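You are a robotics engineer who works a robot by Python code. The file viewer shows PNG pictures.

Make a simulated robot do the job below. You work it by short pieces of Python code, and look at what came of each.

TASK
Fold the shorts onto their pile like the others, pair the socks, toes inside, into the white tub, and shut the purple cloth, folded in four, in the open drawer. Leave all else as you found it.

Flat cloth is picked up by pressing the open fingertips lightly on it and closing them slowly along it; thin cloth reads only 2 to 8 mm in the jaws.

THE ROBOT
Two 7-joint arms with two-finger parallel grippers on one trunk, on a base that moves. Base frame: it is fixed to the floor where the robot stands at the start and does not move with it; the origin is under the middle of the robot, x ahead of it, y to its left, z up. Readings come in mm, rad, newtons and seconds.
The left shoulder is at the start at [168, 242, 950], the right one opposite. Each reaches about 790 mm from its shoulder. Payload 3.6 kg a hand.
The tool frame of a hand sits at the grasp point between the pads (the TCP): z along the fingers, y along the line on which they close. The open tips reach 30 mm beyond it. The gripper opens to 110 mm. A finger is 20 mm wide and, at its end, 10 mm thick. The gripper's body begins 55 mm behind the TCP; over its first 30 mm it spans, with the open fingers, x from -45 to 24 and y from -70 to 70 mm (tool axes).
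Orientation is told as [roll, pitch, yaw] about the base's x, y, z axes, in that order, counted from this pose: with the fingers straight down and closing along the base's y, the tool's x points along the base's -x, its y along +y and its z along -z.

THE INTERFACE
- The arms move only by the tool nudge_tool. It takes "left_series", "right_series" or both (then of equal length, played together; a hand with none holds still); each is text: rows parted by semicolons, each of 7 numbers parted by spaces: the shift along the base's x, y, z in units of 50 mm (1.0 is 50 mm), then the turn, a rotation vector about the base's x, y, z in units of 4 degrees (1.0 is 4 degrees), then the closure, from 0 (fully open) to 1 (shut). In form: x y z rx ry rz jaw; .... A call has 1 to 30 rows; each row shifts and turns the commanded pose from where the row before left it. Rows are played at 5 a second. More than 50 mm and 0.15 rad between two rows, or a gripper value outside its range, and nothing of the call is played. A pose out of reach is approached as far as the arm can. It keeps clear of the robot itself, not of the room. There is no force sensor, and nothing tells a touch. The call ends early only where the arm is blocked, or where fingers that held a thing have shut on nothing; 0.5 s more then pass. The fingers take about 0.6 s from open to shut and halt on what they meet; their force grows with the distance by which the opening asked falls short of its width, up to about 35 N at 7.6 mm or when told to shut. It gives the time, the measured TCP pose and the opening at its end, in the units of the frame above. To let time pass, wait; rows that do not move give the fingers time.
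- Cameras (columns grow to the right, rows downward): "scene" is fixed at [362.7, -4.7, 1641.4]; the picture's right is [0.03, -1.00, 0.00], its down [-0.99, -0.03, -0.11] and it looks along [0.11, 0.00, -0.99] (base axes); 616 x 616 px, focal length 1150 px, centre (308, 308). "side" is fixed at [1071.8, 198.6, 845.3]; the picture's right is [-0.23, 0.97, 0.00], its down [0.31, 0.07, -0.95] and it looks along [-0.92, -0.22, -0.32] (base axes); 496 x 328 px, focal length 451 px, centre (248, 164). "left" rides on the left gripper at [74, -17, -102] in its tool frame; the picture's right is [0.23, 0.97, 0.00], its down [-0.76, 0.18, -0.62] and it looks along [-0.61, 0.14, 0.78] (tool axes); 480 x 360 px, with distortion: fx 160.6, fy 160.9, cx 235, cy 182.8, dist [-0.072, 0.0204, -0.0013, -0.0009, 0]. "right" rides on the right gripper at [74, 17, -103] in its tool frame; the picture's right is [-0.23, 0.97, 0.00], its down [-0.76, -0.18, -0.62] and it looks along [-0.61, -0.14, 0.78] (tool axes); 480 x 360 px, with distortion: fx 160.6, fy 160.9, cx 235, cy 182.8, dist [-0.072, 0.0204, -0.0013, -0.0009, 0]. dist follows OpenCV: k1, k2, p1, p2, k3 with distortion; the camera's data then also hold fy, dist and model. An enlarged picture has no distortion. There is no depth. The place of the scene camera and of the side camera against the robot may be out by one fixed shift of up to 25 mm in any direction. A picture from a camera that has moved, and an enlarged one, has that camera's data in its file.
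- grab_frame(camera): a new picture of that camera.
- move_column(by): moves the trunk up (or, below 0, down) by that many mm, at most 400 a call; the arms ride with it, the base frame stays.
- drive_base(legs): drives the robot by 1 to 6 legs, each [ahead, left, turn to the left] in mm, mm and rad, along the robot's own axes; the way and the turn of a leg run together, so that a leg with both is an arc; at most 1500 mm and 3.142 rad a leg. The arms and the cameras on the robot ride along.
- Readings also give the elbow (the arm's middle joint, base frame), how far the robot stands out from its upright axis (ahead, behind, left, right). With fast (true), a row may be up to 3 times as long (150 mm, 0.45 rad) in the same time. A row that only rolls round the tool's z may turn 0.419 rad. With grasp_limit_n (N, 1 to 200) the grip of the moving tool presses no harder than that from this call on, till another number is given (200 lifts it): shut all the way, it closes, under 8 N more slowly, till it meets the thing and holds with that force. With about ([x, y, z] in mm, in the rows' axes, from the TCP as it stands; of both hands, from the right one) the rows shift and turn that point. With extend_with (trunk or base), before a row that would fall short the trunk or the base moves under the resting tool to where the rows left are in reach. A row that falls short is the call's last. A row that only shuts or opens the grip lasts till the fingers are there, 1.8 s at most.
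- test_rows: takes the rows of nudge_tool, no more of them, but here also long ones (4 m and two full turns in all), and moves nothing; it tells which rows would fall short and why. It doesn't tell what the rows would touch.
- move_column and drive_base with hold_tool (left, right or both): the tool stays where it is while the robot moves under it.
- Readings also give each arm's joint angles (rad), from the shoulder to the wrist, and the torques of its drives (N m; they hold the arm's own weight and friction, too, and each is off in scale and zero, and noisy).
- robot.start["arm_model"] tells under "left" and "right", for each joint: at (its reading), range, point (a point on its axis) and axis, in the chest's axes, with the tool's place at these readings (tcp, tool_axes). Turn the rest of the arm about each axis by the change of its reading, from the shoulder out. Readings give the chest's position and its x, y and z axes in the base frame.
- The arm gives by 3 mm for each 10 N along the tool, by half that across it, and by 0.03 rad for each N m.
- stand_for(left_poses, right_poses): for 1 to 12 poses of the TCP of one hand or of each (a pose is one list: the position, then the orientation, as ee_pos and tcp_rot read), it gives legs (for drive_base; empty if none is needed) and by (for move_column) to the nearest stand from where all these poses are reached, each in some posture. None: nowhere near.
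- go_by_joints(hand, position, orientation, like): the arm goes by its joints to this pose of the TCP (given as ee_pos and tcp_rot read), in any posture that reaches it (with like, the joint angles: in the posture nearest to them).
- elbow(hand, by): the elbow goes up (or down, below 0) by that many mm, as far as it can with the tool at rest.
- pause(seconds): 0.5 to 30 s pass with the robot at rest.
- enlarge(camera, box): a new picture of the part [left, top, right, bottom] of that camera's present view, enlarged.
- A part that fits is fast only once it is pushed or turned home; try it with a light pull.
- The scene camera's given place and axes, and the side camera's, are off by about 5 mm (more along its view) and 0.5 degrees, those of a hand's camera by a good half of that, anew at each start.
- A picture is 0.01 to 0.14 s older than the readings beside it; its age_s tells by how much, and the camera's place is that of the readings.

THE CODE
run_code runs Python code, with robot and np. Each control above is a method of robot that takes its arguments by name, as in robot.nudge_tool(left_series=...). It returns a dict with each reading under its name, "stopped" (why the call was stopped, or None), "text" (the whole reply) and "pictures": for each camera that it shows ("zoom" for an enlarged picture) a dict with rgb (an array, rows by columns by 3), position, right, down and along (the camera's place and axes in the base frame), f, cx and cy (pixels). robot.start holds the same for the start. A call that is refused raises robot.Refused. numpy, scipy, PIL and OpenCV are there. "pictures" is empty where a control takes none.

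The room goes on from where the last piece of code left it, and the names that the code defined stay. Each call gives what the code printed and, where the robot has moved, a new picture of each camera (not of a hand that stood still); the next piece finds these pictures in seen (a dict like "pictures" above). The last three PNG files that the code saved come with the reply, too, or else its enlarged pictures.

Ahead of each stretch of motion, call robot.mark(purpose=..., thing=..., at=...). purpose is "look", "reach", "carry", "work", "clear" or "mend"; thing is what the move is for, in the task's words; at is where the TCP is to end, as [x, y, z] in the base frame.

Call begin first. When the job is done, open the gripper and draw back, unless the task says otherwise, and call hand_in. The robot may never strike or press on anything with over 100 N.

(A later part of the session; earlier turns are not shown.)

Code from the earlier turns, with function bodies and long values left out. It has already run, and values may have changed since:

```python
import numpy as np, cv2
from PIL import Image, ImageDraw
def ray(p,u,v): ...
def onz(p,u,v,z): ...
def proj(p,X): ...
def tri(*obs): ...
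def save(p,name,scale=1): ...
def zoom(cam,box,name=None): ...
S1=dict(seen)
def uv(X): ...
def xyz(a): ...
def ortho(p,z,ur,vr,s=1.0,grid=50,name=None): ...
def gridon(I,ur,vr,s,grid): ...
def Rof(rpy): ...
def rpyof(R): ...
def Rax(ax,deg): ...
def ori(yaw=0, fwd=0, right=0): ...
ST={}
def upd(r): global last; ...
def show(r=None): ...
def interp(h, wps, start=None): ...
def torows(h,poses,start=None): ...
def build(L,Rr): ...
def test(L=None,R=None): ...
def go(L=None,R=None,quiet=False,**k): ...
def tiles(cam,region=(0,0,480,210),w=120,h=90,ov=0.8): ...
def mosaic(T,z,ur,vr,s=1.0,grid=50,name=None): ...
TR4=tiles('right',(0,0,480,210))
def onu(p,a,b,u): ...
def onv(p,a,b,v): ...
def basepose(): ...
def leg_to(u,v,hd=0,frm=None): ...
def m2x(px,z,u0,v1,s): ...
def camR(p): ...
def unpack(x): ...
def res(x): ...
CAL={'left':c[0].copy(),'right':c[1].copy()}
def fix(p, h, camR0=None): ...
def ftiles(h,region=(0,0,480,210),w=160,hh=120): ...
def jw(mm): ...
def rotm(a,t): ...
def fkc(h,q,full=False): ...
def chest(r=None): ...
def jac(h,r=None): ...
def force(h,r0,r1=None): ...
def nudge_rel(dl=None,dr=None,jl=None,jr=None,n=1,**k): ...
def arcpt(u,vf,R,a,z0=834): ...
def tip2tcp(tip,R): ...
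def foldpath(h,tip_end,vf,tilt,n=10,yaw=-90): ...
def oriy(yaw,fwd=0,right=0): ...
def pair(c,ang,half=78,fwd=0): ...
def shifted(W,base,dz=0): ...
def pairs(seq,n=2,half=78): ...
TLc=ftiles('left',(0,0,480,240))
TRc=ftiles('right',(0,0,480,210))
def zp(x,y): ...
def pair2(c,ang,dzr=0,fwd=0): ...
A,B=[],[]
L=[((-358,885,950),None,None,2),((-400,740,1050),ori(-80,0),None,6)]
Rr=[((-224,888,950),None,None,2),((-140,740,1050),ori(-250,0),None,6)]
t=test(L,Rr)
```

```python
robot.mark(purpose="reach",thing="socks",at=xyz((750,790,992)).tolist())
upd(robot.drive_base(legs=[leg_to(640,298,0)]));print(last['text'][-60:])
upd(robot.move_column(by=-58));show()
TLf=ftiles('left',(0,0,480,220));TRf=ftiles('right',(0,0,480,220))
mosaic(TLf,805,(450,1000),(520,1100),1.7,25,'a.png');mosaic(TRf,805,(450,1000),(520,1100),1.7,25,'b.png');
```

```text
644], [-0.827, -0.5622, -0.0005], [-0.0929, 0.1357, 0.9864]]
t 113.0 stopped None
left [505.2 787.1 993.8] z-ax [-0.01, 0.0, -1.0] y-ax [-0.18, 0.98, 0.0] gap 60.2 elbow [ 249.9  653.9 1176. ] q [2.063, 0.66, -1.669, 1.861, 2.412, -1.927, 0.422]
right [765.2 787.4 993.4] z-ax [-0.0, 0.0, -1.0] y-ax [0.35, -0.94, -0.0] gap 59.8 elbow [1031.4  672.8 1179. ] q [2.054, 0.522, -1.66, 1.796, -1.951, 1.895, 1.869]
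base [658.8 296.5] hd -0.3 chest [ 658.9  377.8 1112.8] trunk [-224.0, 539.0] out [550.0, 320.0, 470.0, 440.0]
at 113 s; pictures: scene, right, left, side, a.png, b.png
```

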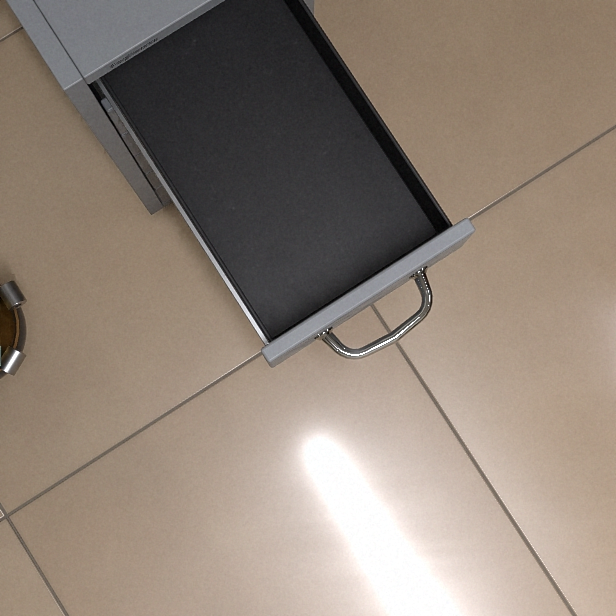

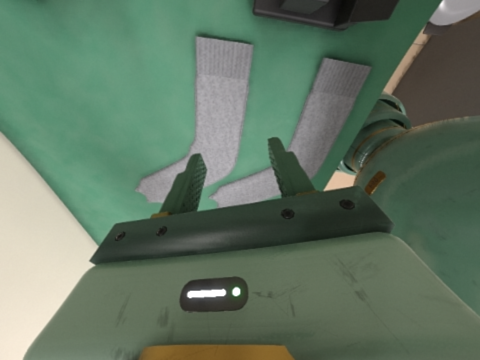

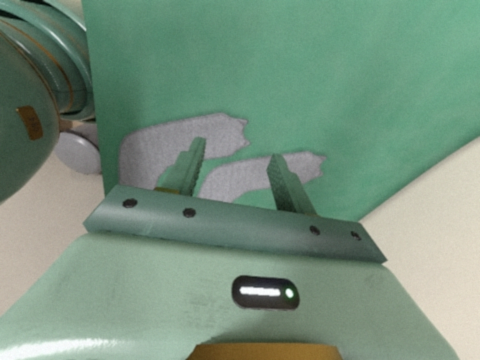

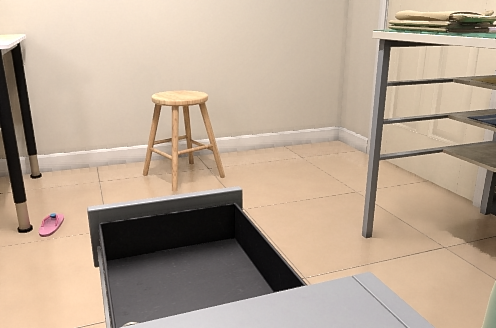

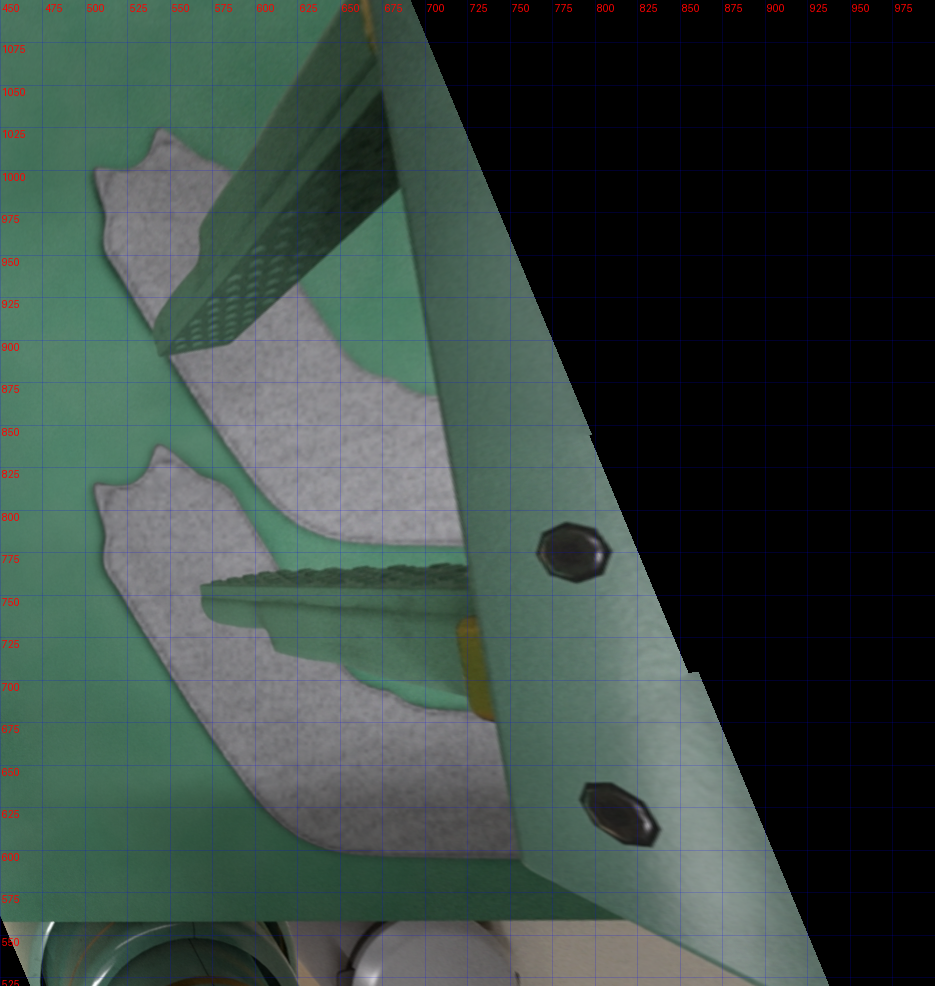

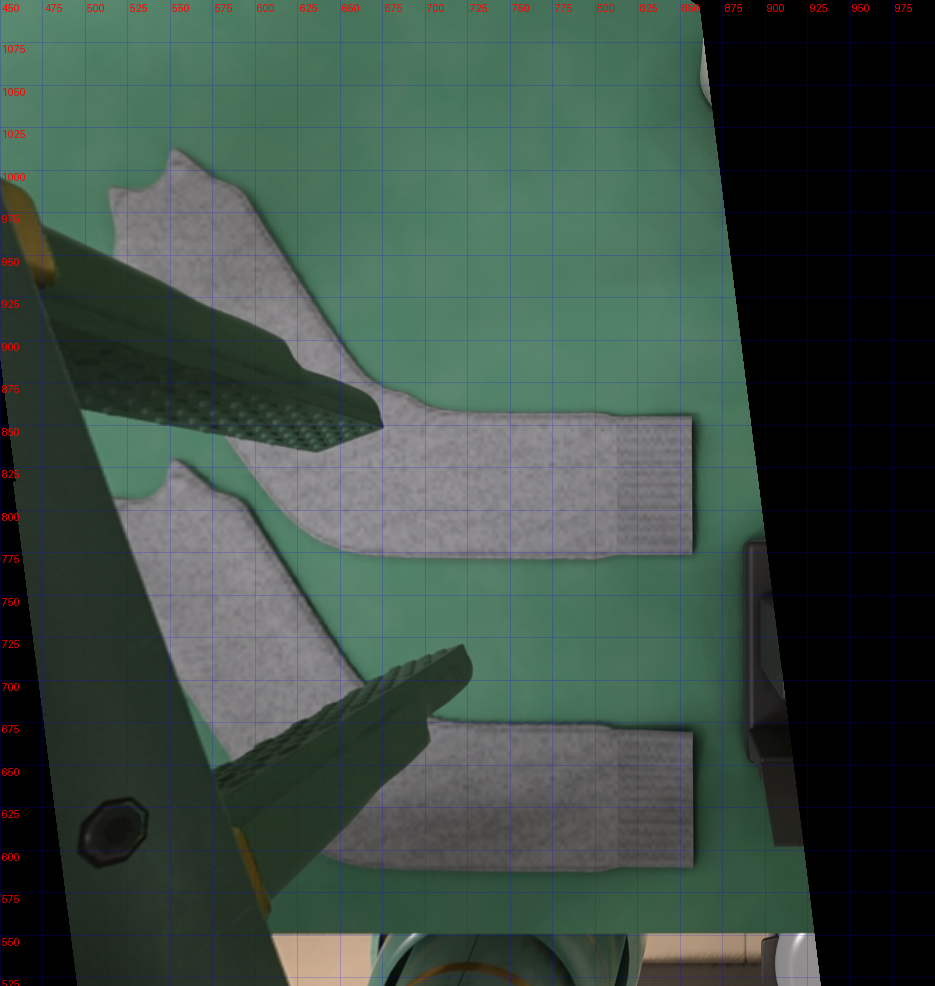

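```python
CAL['left'][3:]+=0.8*np.array([-4.06,3.26,2.63]);CAL['right'][3:]+=0.8*np.array([0.46,1.52,1.22])
L=[((563,767,880),ori(-57),jw(46),8),((564,766,843),None,None,2),((564,766,836),None,None,1)]
Rr=[((804,640,890),ori(-180),jw(46),9),((806,630,843),None,None,2),((806,630,837),None,None,1)]
t=test(L,Rr)
L2=[(a,b,c_,1) for a,b,c_,n in L]+[((574,751,834),None,None,1),((574,850,870),ori(-57,8),None,1),((574,937,836),ori(-57,0),None,1)]
R2=[(a,b,c_,1) for a,b,c_,n in Rr]+[((788,630,834),None,None,1),((788,730,870),None,None,1),((788,816,836),None,None,1)]
test(L2,R2)
if 'every row' in t['text']:
    robot.mark(purpose="reach",thing="socks",at=xyz((806,630,835)).tolist())
    go(L,Rr)
    za=zoom('left',[120,60,360,240]);zb=zoom('right',[120,60,360,240]);save(za,'a.png',2);save(zb,'b.png',2)
```

```text
every row is in reach
every row is in reach
t 115.7 stopped None
left [564.6 766.6 835.4] z-ax [0.0, -0.0, -1.0] y-ax [-0.54, 0.84, -0.0] gap 46.3 elbow [ 294.1  686.6 1095.9] q [1.782, 0.494, -1.815, 1.866, 1.957, -1.588, 0.86]
right [805.9 630.6 835.1] z-ax [0.0, 0.0, -1.0] y-ax [1.0, 0.0, 0.0] gap 44.8 elbow [1082.2  653.  1108. ] q [1.845, 0.703, -1.967, 2.433, -2.292, 1.559, 1.297]
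base [658.8 296.6] hd -0.3 chest [ 658.9  379.1 1111. ] trunk [-224.0, 539.0] out [530.0, 320.0, 430.0, 500.0]
at 116 s; pictures: scene, right, left, side, a.png, b.png
```

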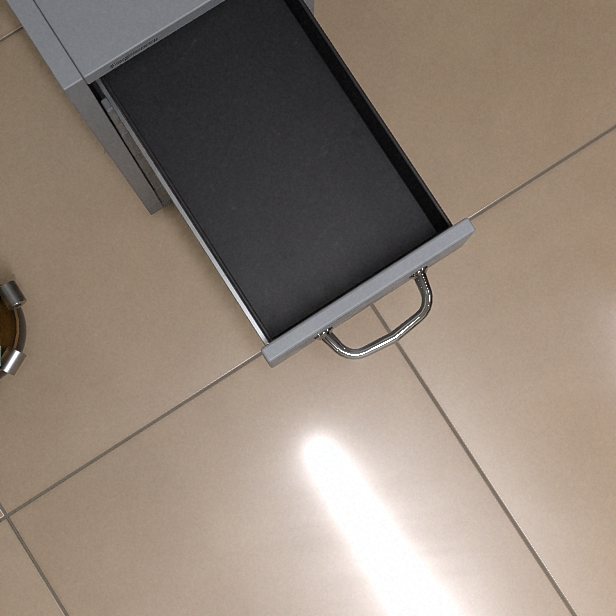

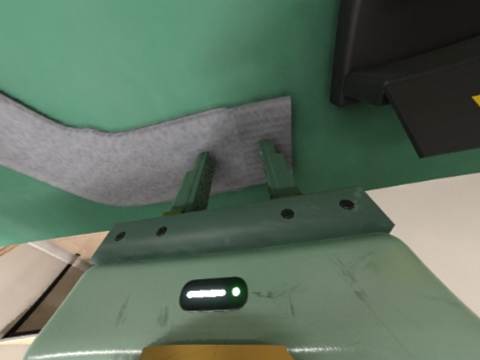

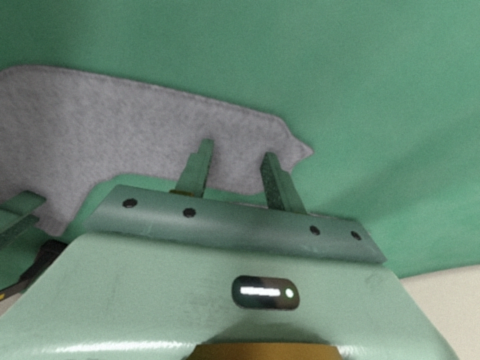

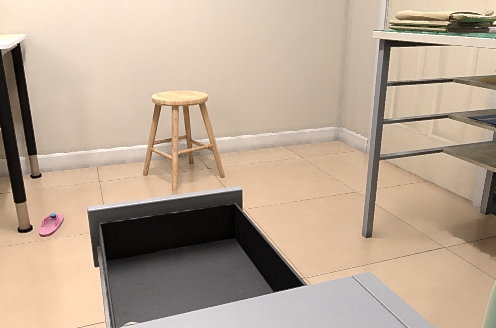

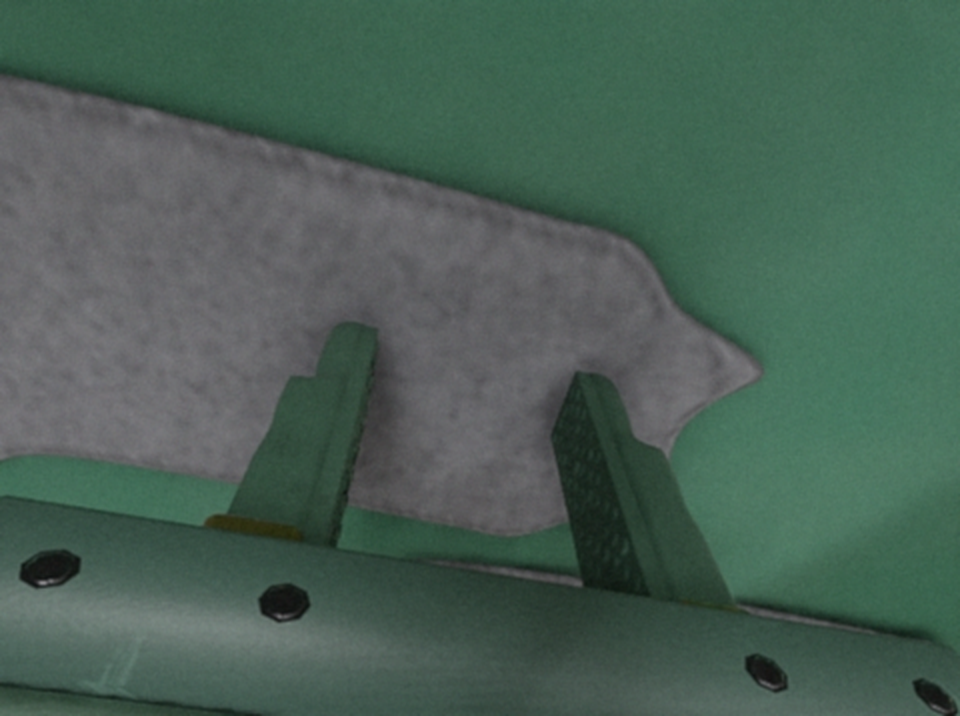

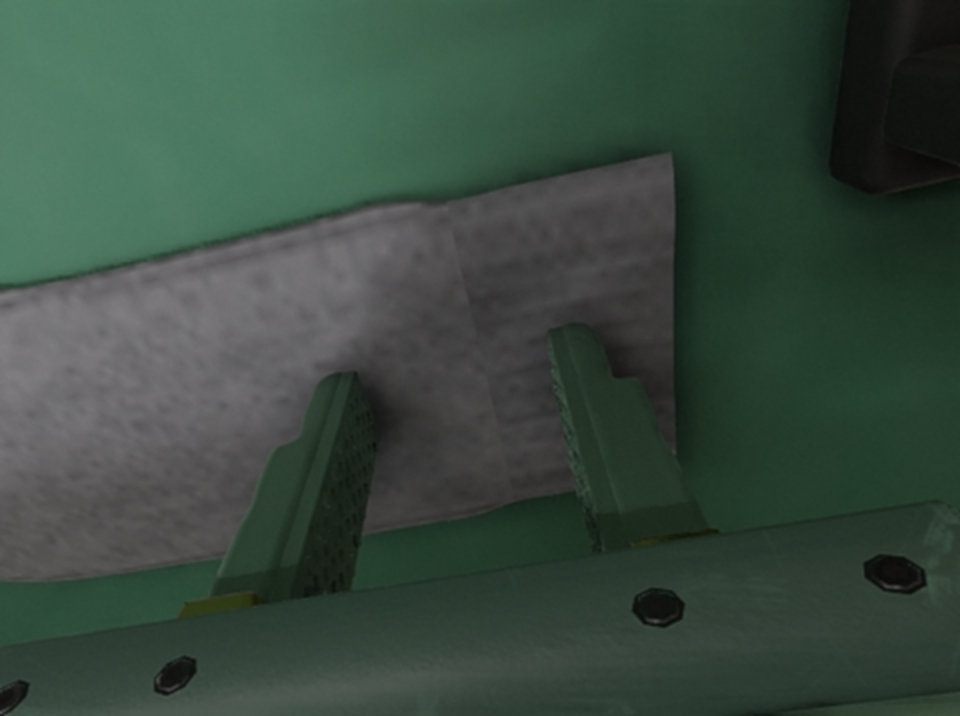

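```python
r0=last;p0={h:uv(ST[h][0]) for h in ST}
nudge_rel((0,0,-3),(0,0,-3),quiet=True)
for h in ST: print(h,uv(ST[h][0]),uv(ST[h][0])-p0[h],force(h,r0))
```

```text
left [564.7 766.7 834.9] [ 0.1  0.1 -0.5] [-1.2 -2.1  4.1]
right [805.8 630.6 834.5] [-0.1 -0.  -0.6] [ 1.2 -0.7  4.8]
at 116 s; pictures: scene, side
```

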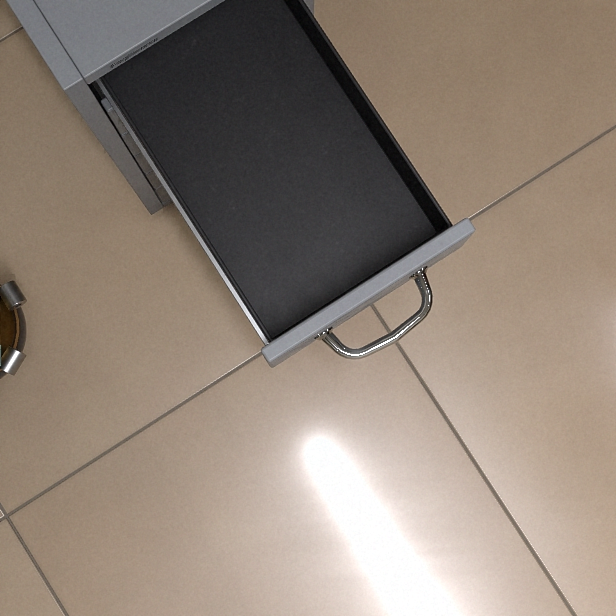

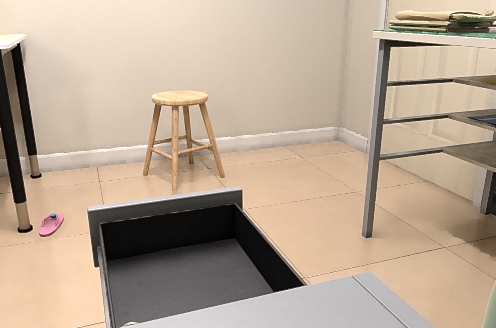

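```python
robot.mark(purpose="work",thing="socks",at=xyz((788,630,835)).tolist())
nudge_rel((9.5,-15,0),(-18,0,0),1,1,n=8)
robot.mark(purpose="carry",thing="socks",at=xyz((788,650,872)).tolist())
nudge_rel((0,22,42),(0,22,42),n=3)
za=zoom('left',[40,20,360,260]);zb=zoom('right',[40,20,360,260]);save(za,'a.png',2);save(zb,'b.png',2)
```

```text
t 118.5 stopped None
left [573.6 752.5 834.6] z-ax [-0.0, 0.0, -1.0] y-ax [-0.55, 0.84, 0.0] gap 3.4 elbow [ 300.8  689.5 1096.8] q [1.787, 0.473, -1.827, 1.908, 1.944, -1.587, 0.925]
right [787.7 630.7 834.3] z-ax [0.0, 0.0, -1.0] y-ax [1.0, 0.0, 0.0] gap 3.1 elbow [1063.8  665.2 1104. ] q [1.824, 0.634, -1.941, 2.403, -2.286, 1.573, 1.33]
base [658.8 296.6] hd -0.3 chest [ 659.   378.8 1111. ] trunk [-224.0, 539.0] out [510.0, 320.0, 420.0, 480.0]
t 119.5 stopped None
left [574.6 773.4 874.3] z-ax [-0.0, -0.0, -1.0] y-ax [-0.54, 0.84, -0.0] gap 3.4 elbow [ 303.7  689.8 1120.9] q [1.868, 0.464, -1.792, 1.847, 2.079, -1.644, 0.873]
right [787.4 653.  874.5] z-ax [0.0, 0.0, -1.0] y-ax [1.0, 0.0, 0.0] gap 3.1 elbow [1069.8  661.3 1129.8] q [1.915, 0.656, -1.859, 2.365, -2.142, 1.618, 1.218]
base [658.8 296.5] hd -0.3 chest [ 659.1  379.2 1110.9] trunk [-224.0, 539.0] out [530.0, 320.0, 420.0, 480.0]
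at 120 s; pictures: scene, right, left, side, a.png, b.png
```

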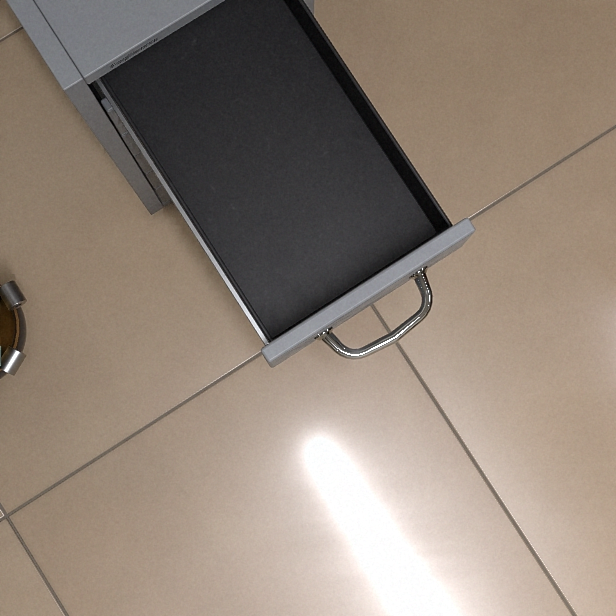

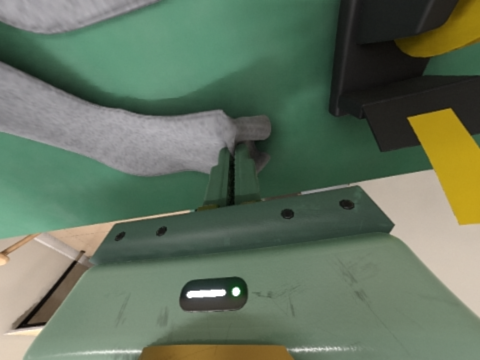

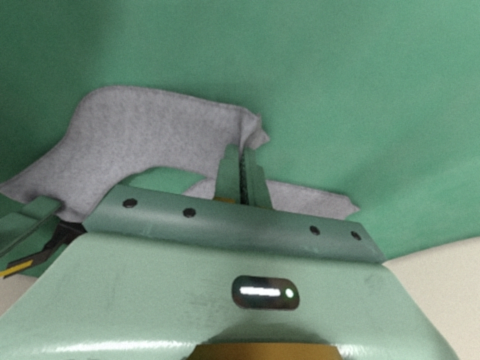

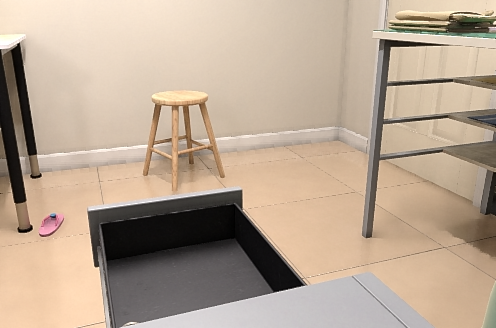

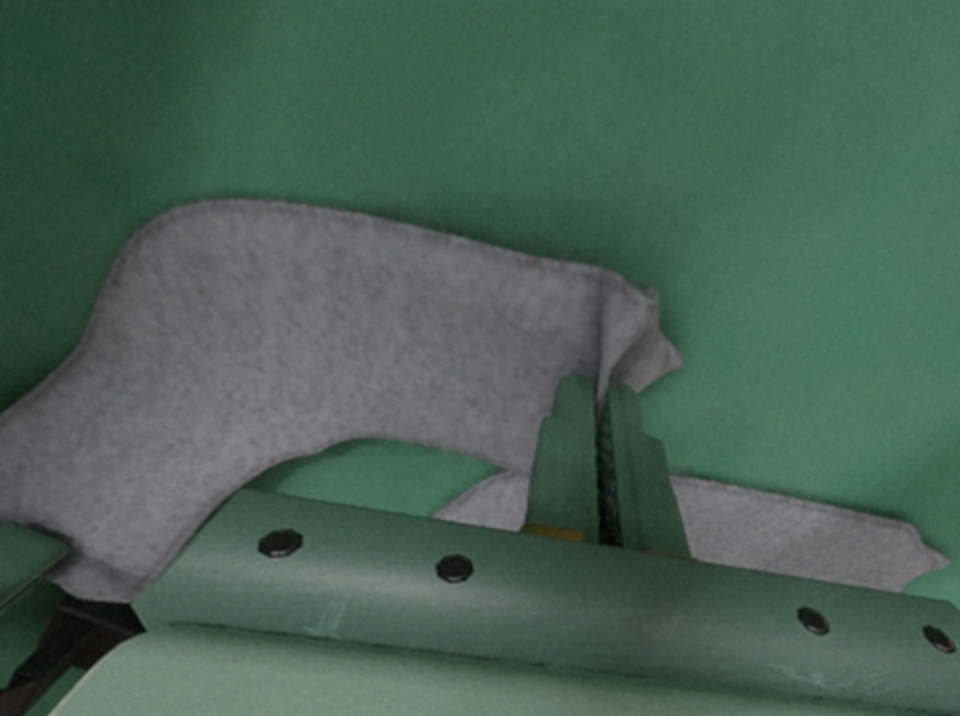

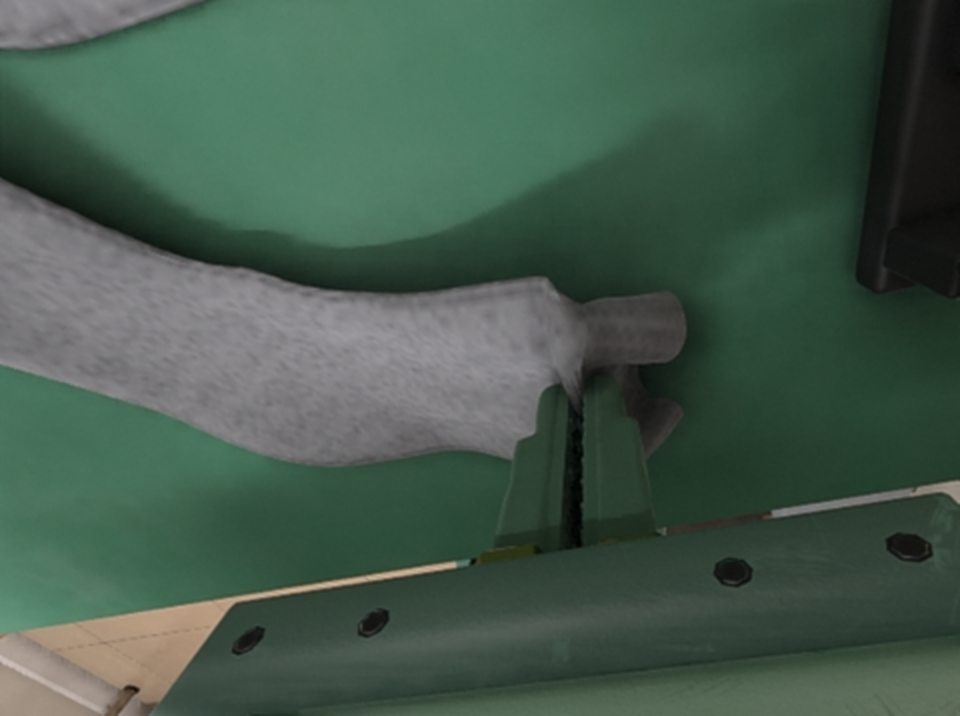

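```python
L=[((574,850,885),None,None,3),((574,915,875),None,None,3),((574,939,848),None,None,3)]
Rr=[((788,728,885),None,None,3),((788,793,875),None,None,3),((788,817,848),None,None,3)]
t=test(L,Rr)
if 'every row' in t['text']:
    robot.mark(purpose="carry",thing="socks",at=xyz((788,816,848)).tolist())
    go(L,Rr)
    za=zoom('left',[40,20,360,260]);zb=zoom('right',[40,20,360,260]);save(za,'a.png',2);save(zb,'b.png',2)
```

```text
every row is in reach
t 122.2 stopped None
left [573.6 939.8 847.8] z-ax [0.0, -0.0, -1.0] y-ax [-0.54, 0.84, -0.0] gap 3.4 elbow [ 402.   709.8 1078.9] q [1.714, 0.145, -1.676, 0.881, 2.112, -1.719, 0.272]
right [788.1 816.2 848.2] z-ax [0.0, -0.0, -1.0] y-ax [1.0, -0.0, 0.0] gap 3.1 elbow [1030.9  682.8 1120. ] q [1.873, 0.515, -1.892, 1.707, -1.988, 1.529, 0.731]
base [658.8 296.6] hd -0.3 chest [ 658.9  379.1 1111.3] trunk [-224.0, 539.0] out [700.0, 320.0, 330.0, 440.0]
at 122 s; pictures: scene, right, left, side, a.png, b.png
```

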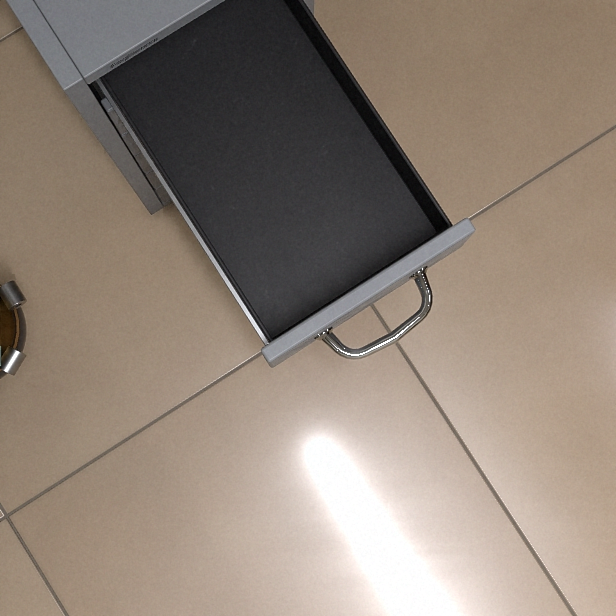

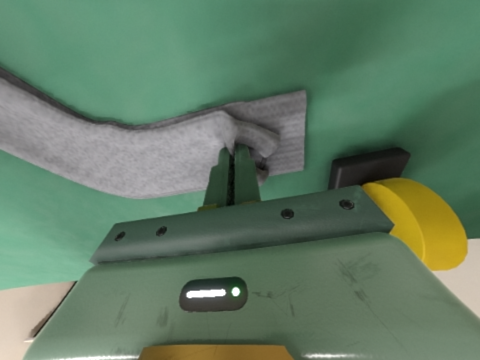

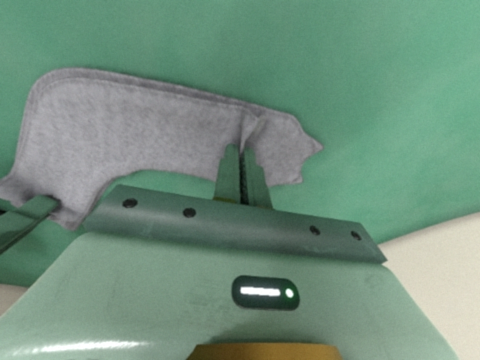

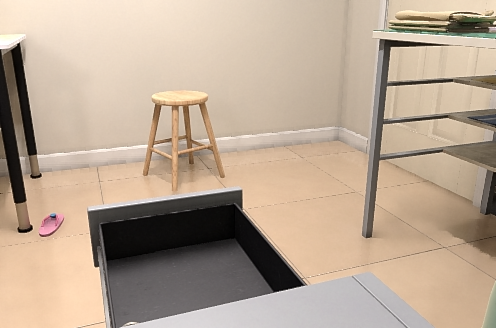

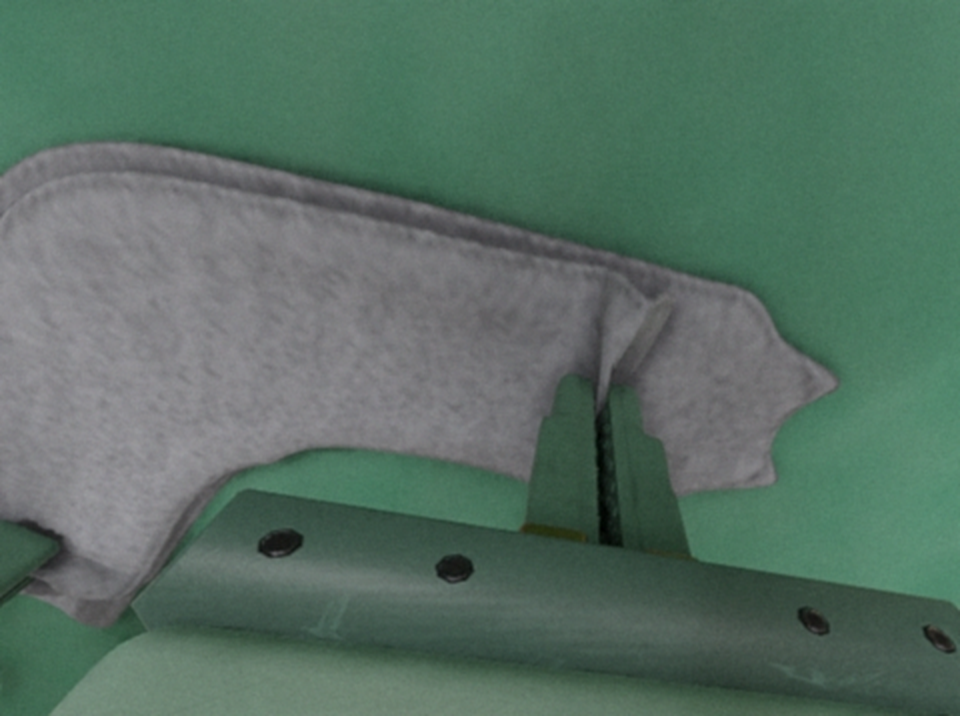

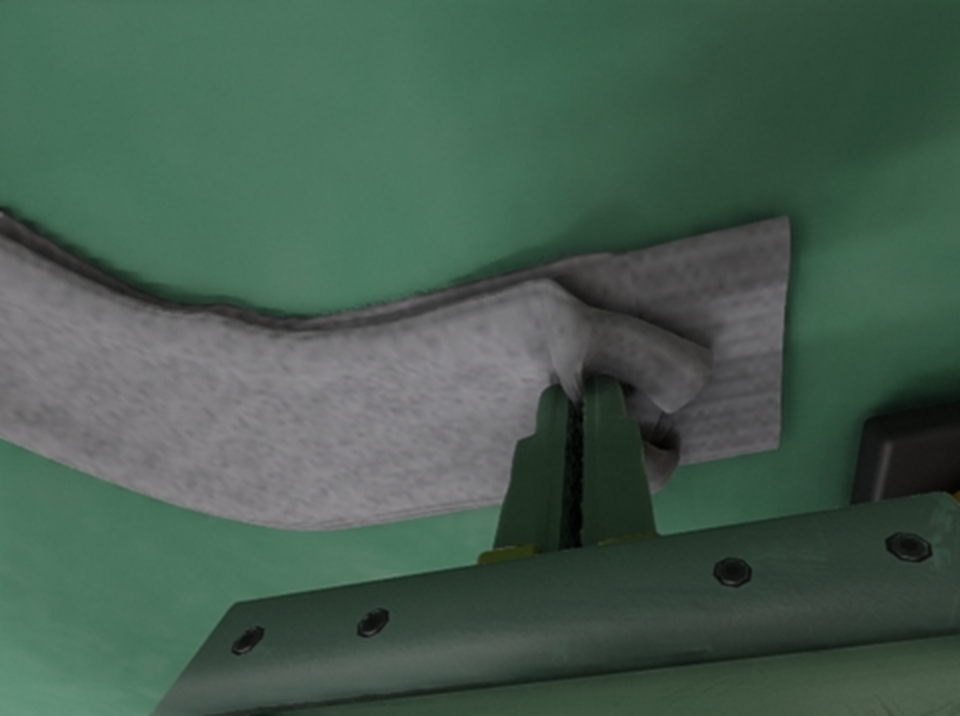

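```python
f_=np.array([-0.544,0.839,0])
Ql=ori(-57,22*0.839,-22*0.544);Qr=ori(-180,0,22)
L=[(tip2tcp((570,942,852),Ql),Ql,None,5)]
Rr=[(tip2tcp((790,815,852),Qr),Qr,None,5)]
t=test(L,Rr)
if 'every row' in t['text']:
    robot.mark(purpose="mend",thing="socks",at=xyz(Rr[-1][0]).tolist())
    go(L,Rr)
    za=zoom('left',[120,60,360,240]);zb=zoom('right',[120,60,360,240]);save(za,'a.png',2);save(zb,'b.png',2)
```

```text
every row is in reach
t 123.7 stopped None
left [576.  932.4 879.5] z-ax [-0.21, 0.31, -0.93] y-ax [-0.5, 0.78, 0.38] gap 3.2 elbow [ 383.8  710.1 1115.9] q [1.848, 0.199, -1.827, 1.279, 1.81, -1.677, 0.654]
right [779.1 815.7 879.3] z-ax [0.38, 0.0, -0.93] y-ax [0.93, 0.0, 0.38] gap 3.1 elbow [ 949.   701.1 1167.9] q [2.037, 0.237, -2.058, 1.592, -2.028, 1.833, 0.693]
base [658.8 296.6] hd -0.3 chest [ 658.9  379.4 1111.2] trunk [-224.0, 539.0] out [670.0, 320.0, 350.0, 360.0]
at 124 s; pictures: scene, right, left, side, a.png, b.png
```

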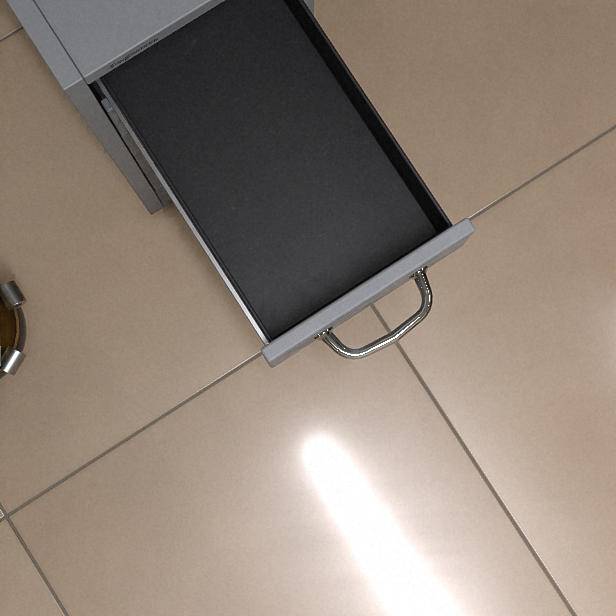

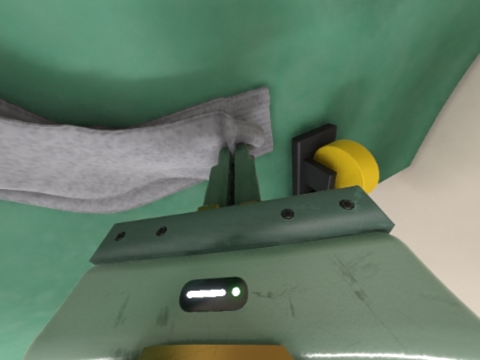

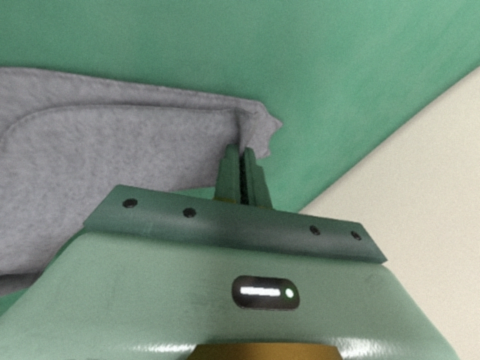

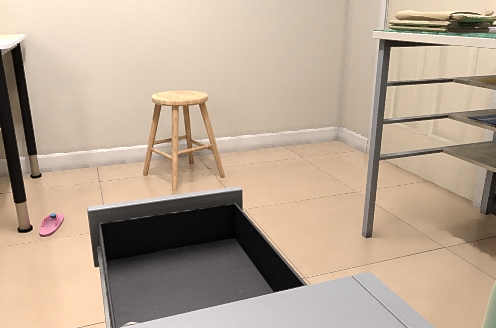

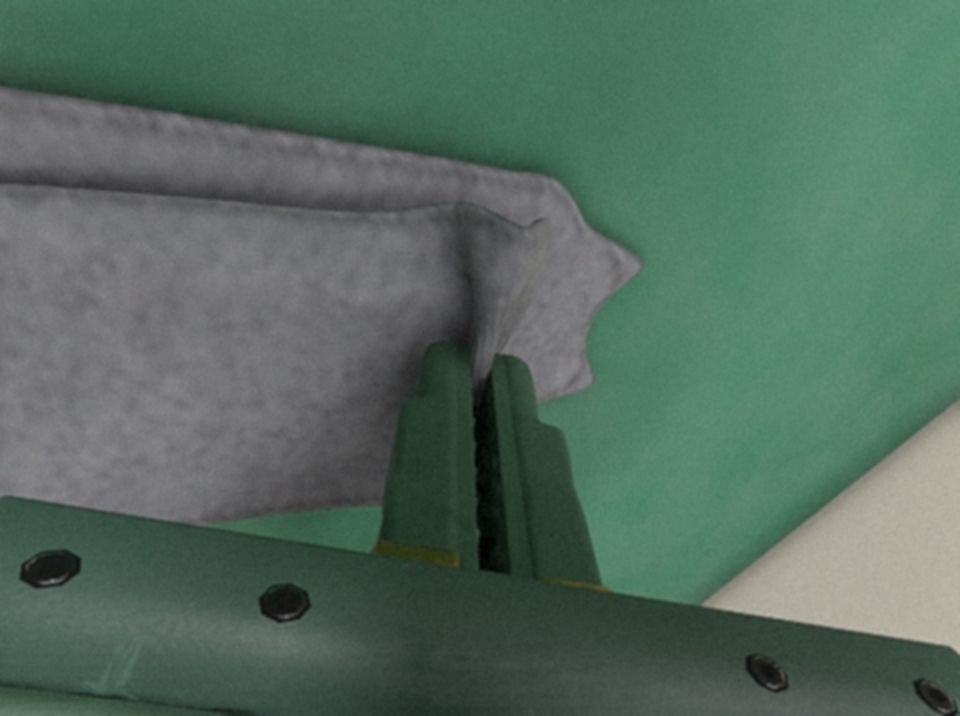

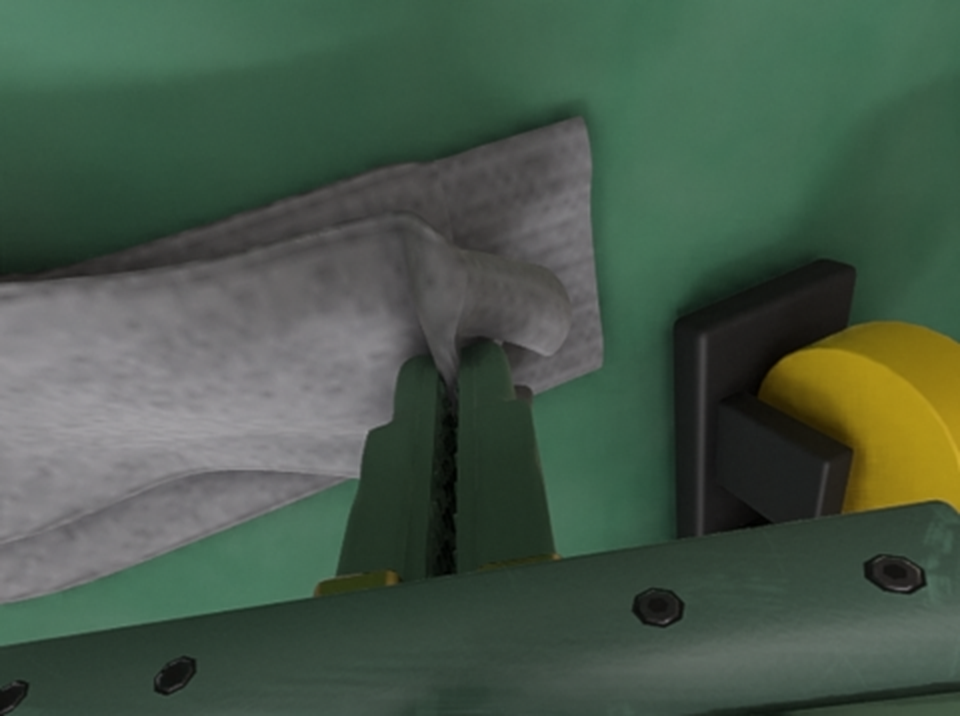

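```python
za=zoom('left',[215,95,295,155]);zb=zoom('right',[205,95,285,155])
def boost(p,name,s=2):
    a=p['rgb'].astype(float);lo,hi=np.percentile(a,1),np.percentile(a,99.5);a=np.clip((a-lo)/(hi-lo),0,1)*255
    Image.fromarray(a.astype(np.uint8)).resize((int(a.shape[1]*s),int(a.shape[0]*s)),Image.LANCZOS).save(name)
boost(za,'a.png');boost(zb,'b.png')
```

```text
at 124 s; pictures: a.png, b.png
```

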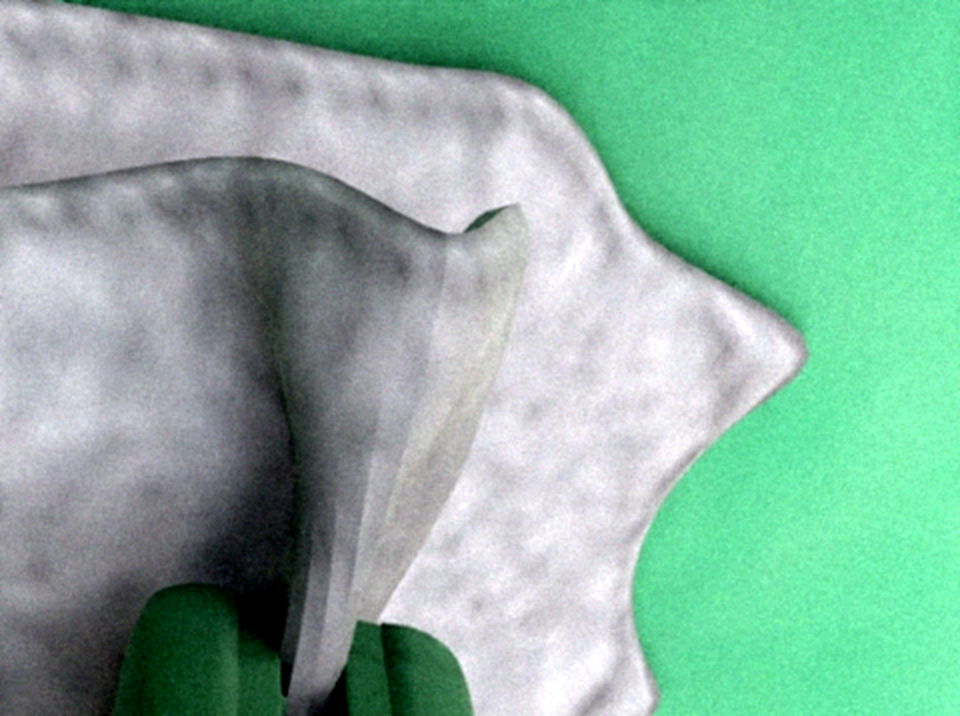

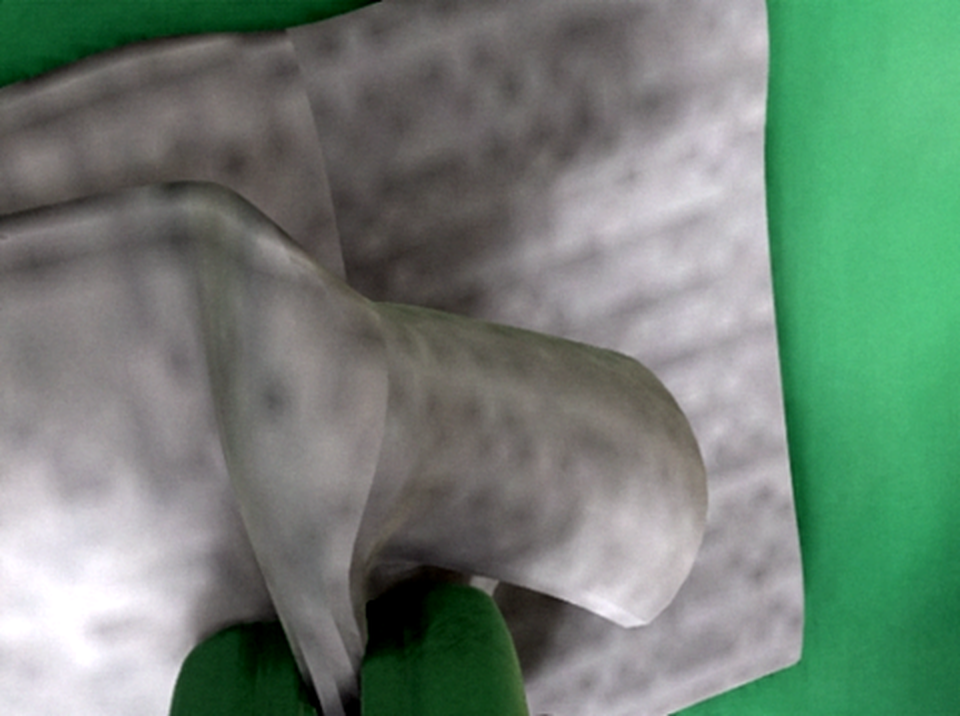

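```python
Ql=ori(-57,38*0.839,-38*0.544)
L=[(tip2tcp((575,935,876),Ql),Ql,None,3)]
t=test(L)
if 'every row' in t['text']:
    robot.mark(purpose="mend",thing="socks",at=xyz(L[-1][0]).tolist())
    go(L)
    za=zoom('left',[160,60,320,180]);boost(za,'a.png')
```

```text
left hand would fall short: row 2, 3 (row 2: the arm would meet the other arm; short by 8.0 mm and 0.087 rad; the last pose is in reach with the trunk moved by -50.0 mm; with extend_with the robot looks for a place from which the rows are in reach)
at 124 s; pictures: scene, side
```

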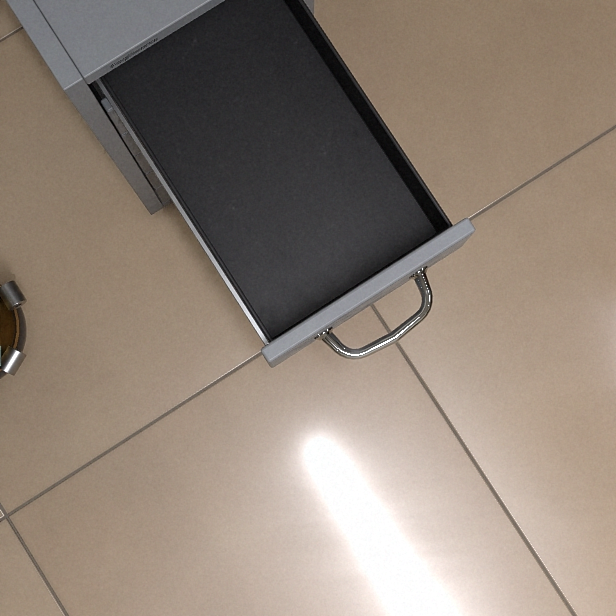

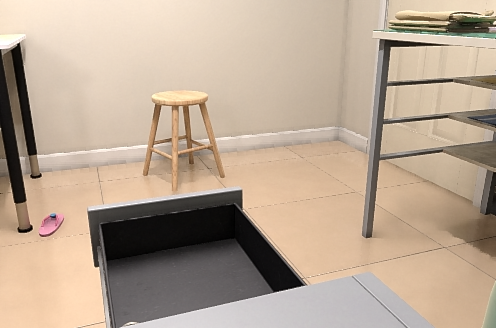

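```python
Qr=ori(-180,0,4)
Rr=[(tip2tcp((788,815,822),Qr),Qr,None,5)]
L=[(None,None,None,1),(tip2tcp((575,935,876),Ql),Ql,None,4)]
t=test(L,Rr)
if 'every row' in t['text']:
    robot.mark(purpose="mend",thing="socks",at=xyz(L[-1][0]).tolist())
    go(L,Rr)
    za=zoom('left',[160,60,320,180]);boost(za,'a.png')
```

```text
every row is in reach
t 125.4 stopped None
left [584.2 919.8 900.2] z-ax [-0.33, 0.52, -0.79] y-ax [-0.43, 0.66, 0.61] gap 3.2 elbow [ 394.7  708.6 1142.1] q [1.948, 0.159, -1.958, 1.478, 1.656, -1.74, 0.951]
right [785.3 815.  852.5] z-ax [0.07, 0.0, -1.0] y-ax [1.0, 0.0, 0.07] gap 3.1 elbow [1017.7  688.3 1127.9] q [1.906, 0.468, -1.92, 1.698, -2.007, 1.588, 0.737]
base [658.8 296.6] hd -0.3 chest [ 658.8  379.5 1110.7] trunk [-224.0, 539.0] out [650.0, 320.0, 330.0, 430.0]
at 126 s; pictures: scene, right, left, side, a.png
```

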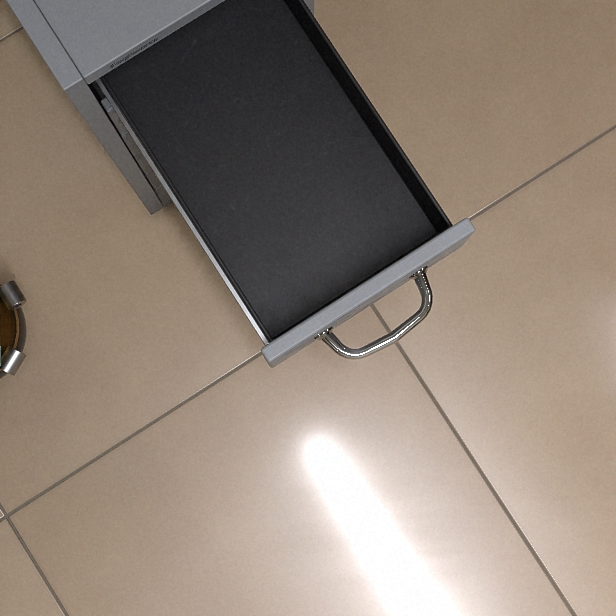

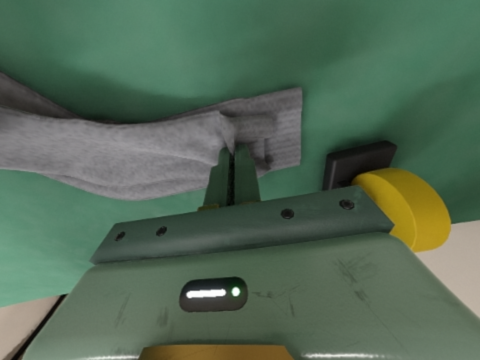

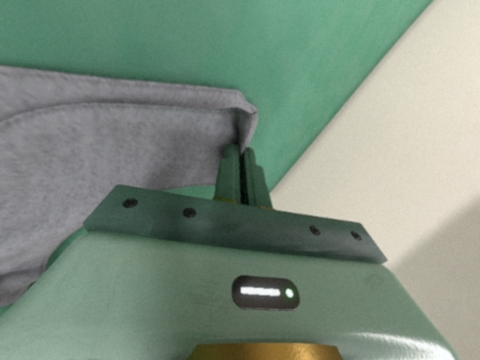

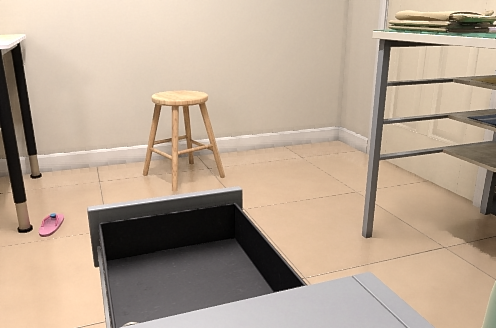

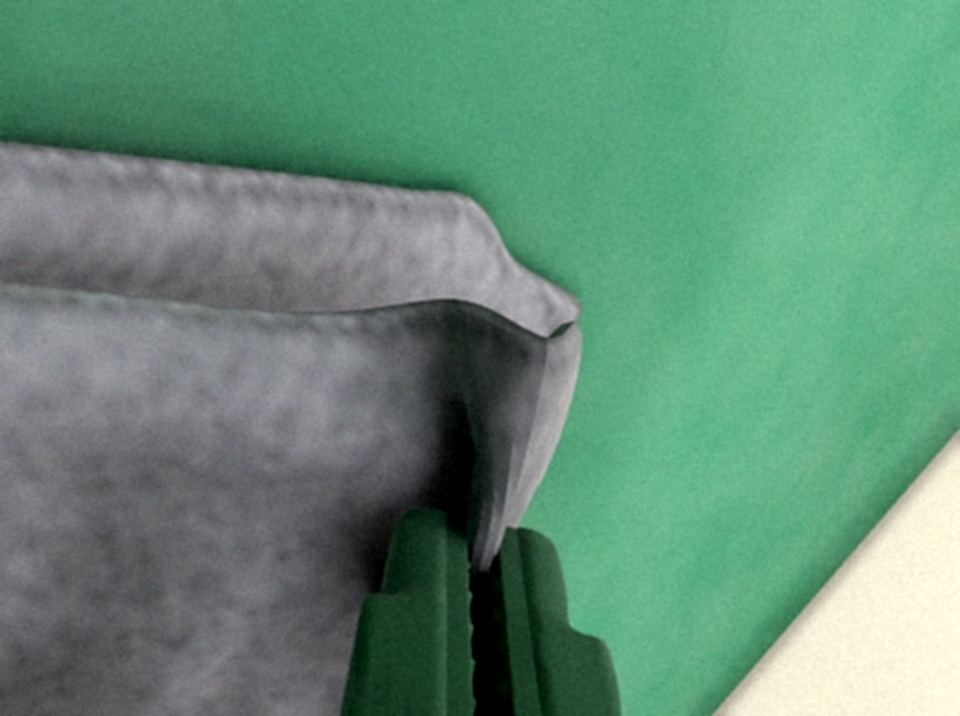

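```python
def Qt(t): return ori(-57,t*0.839,-t*0.544)
L=[(tip2tcp((569,941,864),Qt(36)),Qt(36),None,2),(tip2tcp((583,920,832),Qt(24)),Qt(24),None,4),(tip2tcp((579,926,820),Qt(8)),Qt(8),None,3)]
t=test(L)
if 'every row' in t['text']:
    robot.mark(purpose="mend",thing="socks",at=xyz(L[-1][0]).tolist())
    go(L)
    za=zoom('left',[160,60,320,180]);boost(za,'a.png')
```

```text
every row is in reach
t 128.0 stopped None
left [581.8 921.7 848.9] z-ax [-0.08, 0.12, -0.99] y-ax [-0.54, 0.83, 0.14] gap 3.2 elbow [ 382.6  709.9 1091. ] q [1.765, 0.204, -1.759, 1.155, 1.967, -1.642, 0.476]
right [785.7 815.  852.2] z-ax [0.07, 0.0, -1.0] y-ax [1.0, 0.0, 0.07] gap 3.1 elbow [1019.4  686.9 1128.2] q [1.904, 0.473, -1.918, 1.705, -2.011, 1.581, 0.742]
base [658.8 296.6] hd -0.3 chest [ 658.8  379.8 1110.6] trunk [-224.0, 539.0] out [680.0, 320.0, 350.0, 430.0]
at 128 s; pictures: scene, left, side, a.png
```

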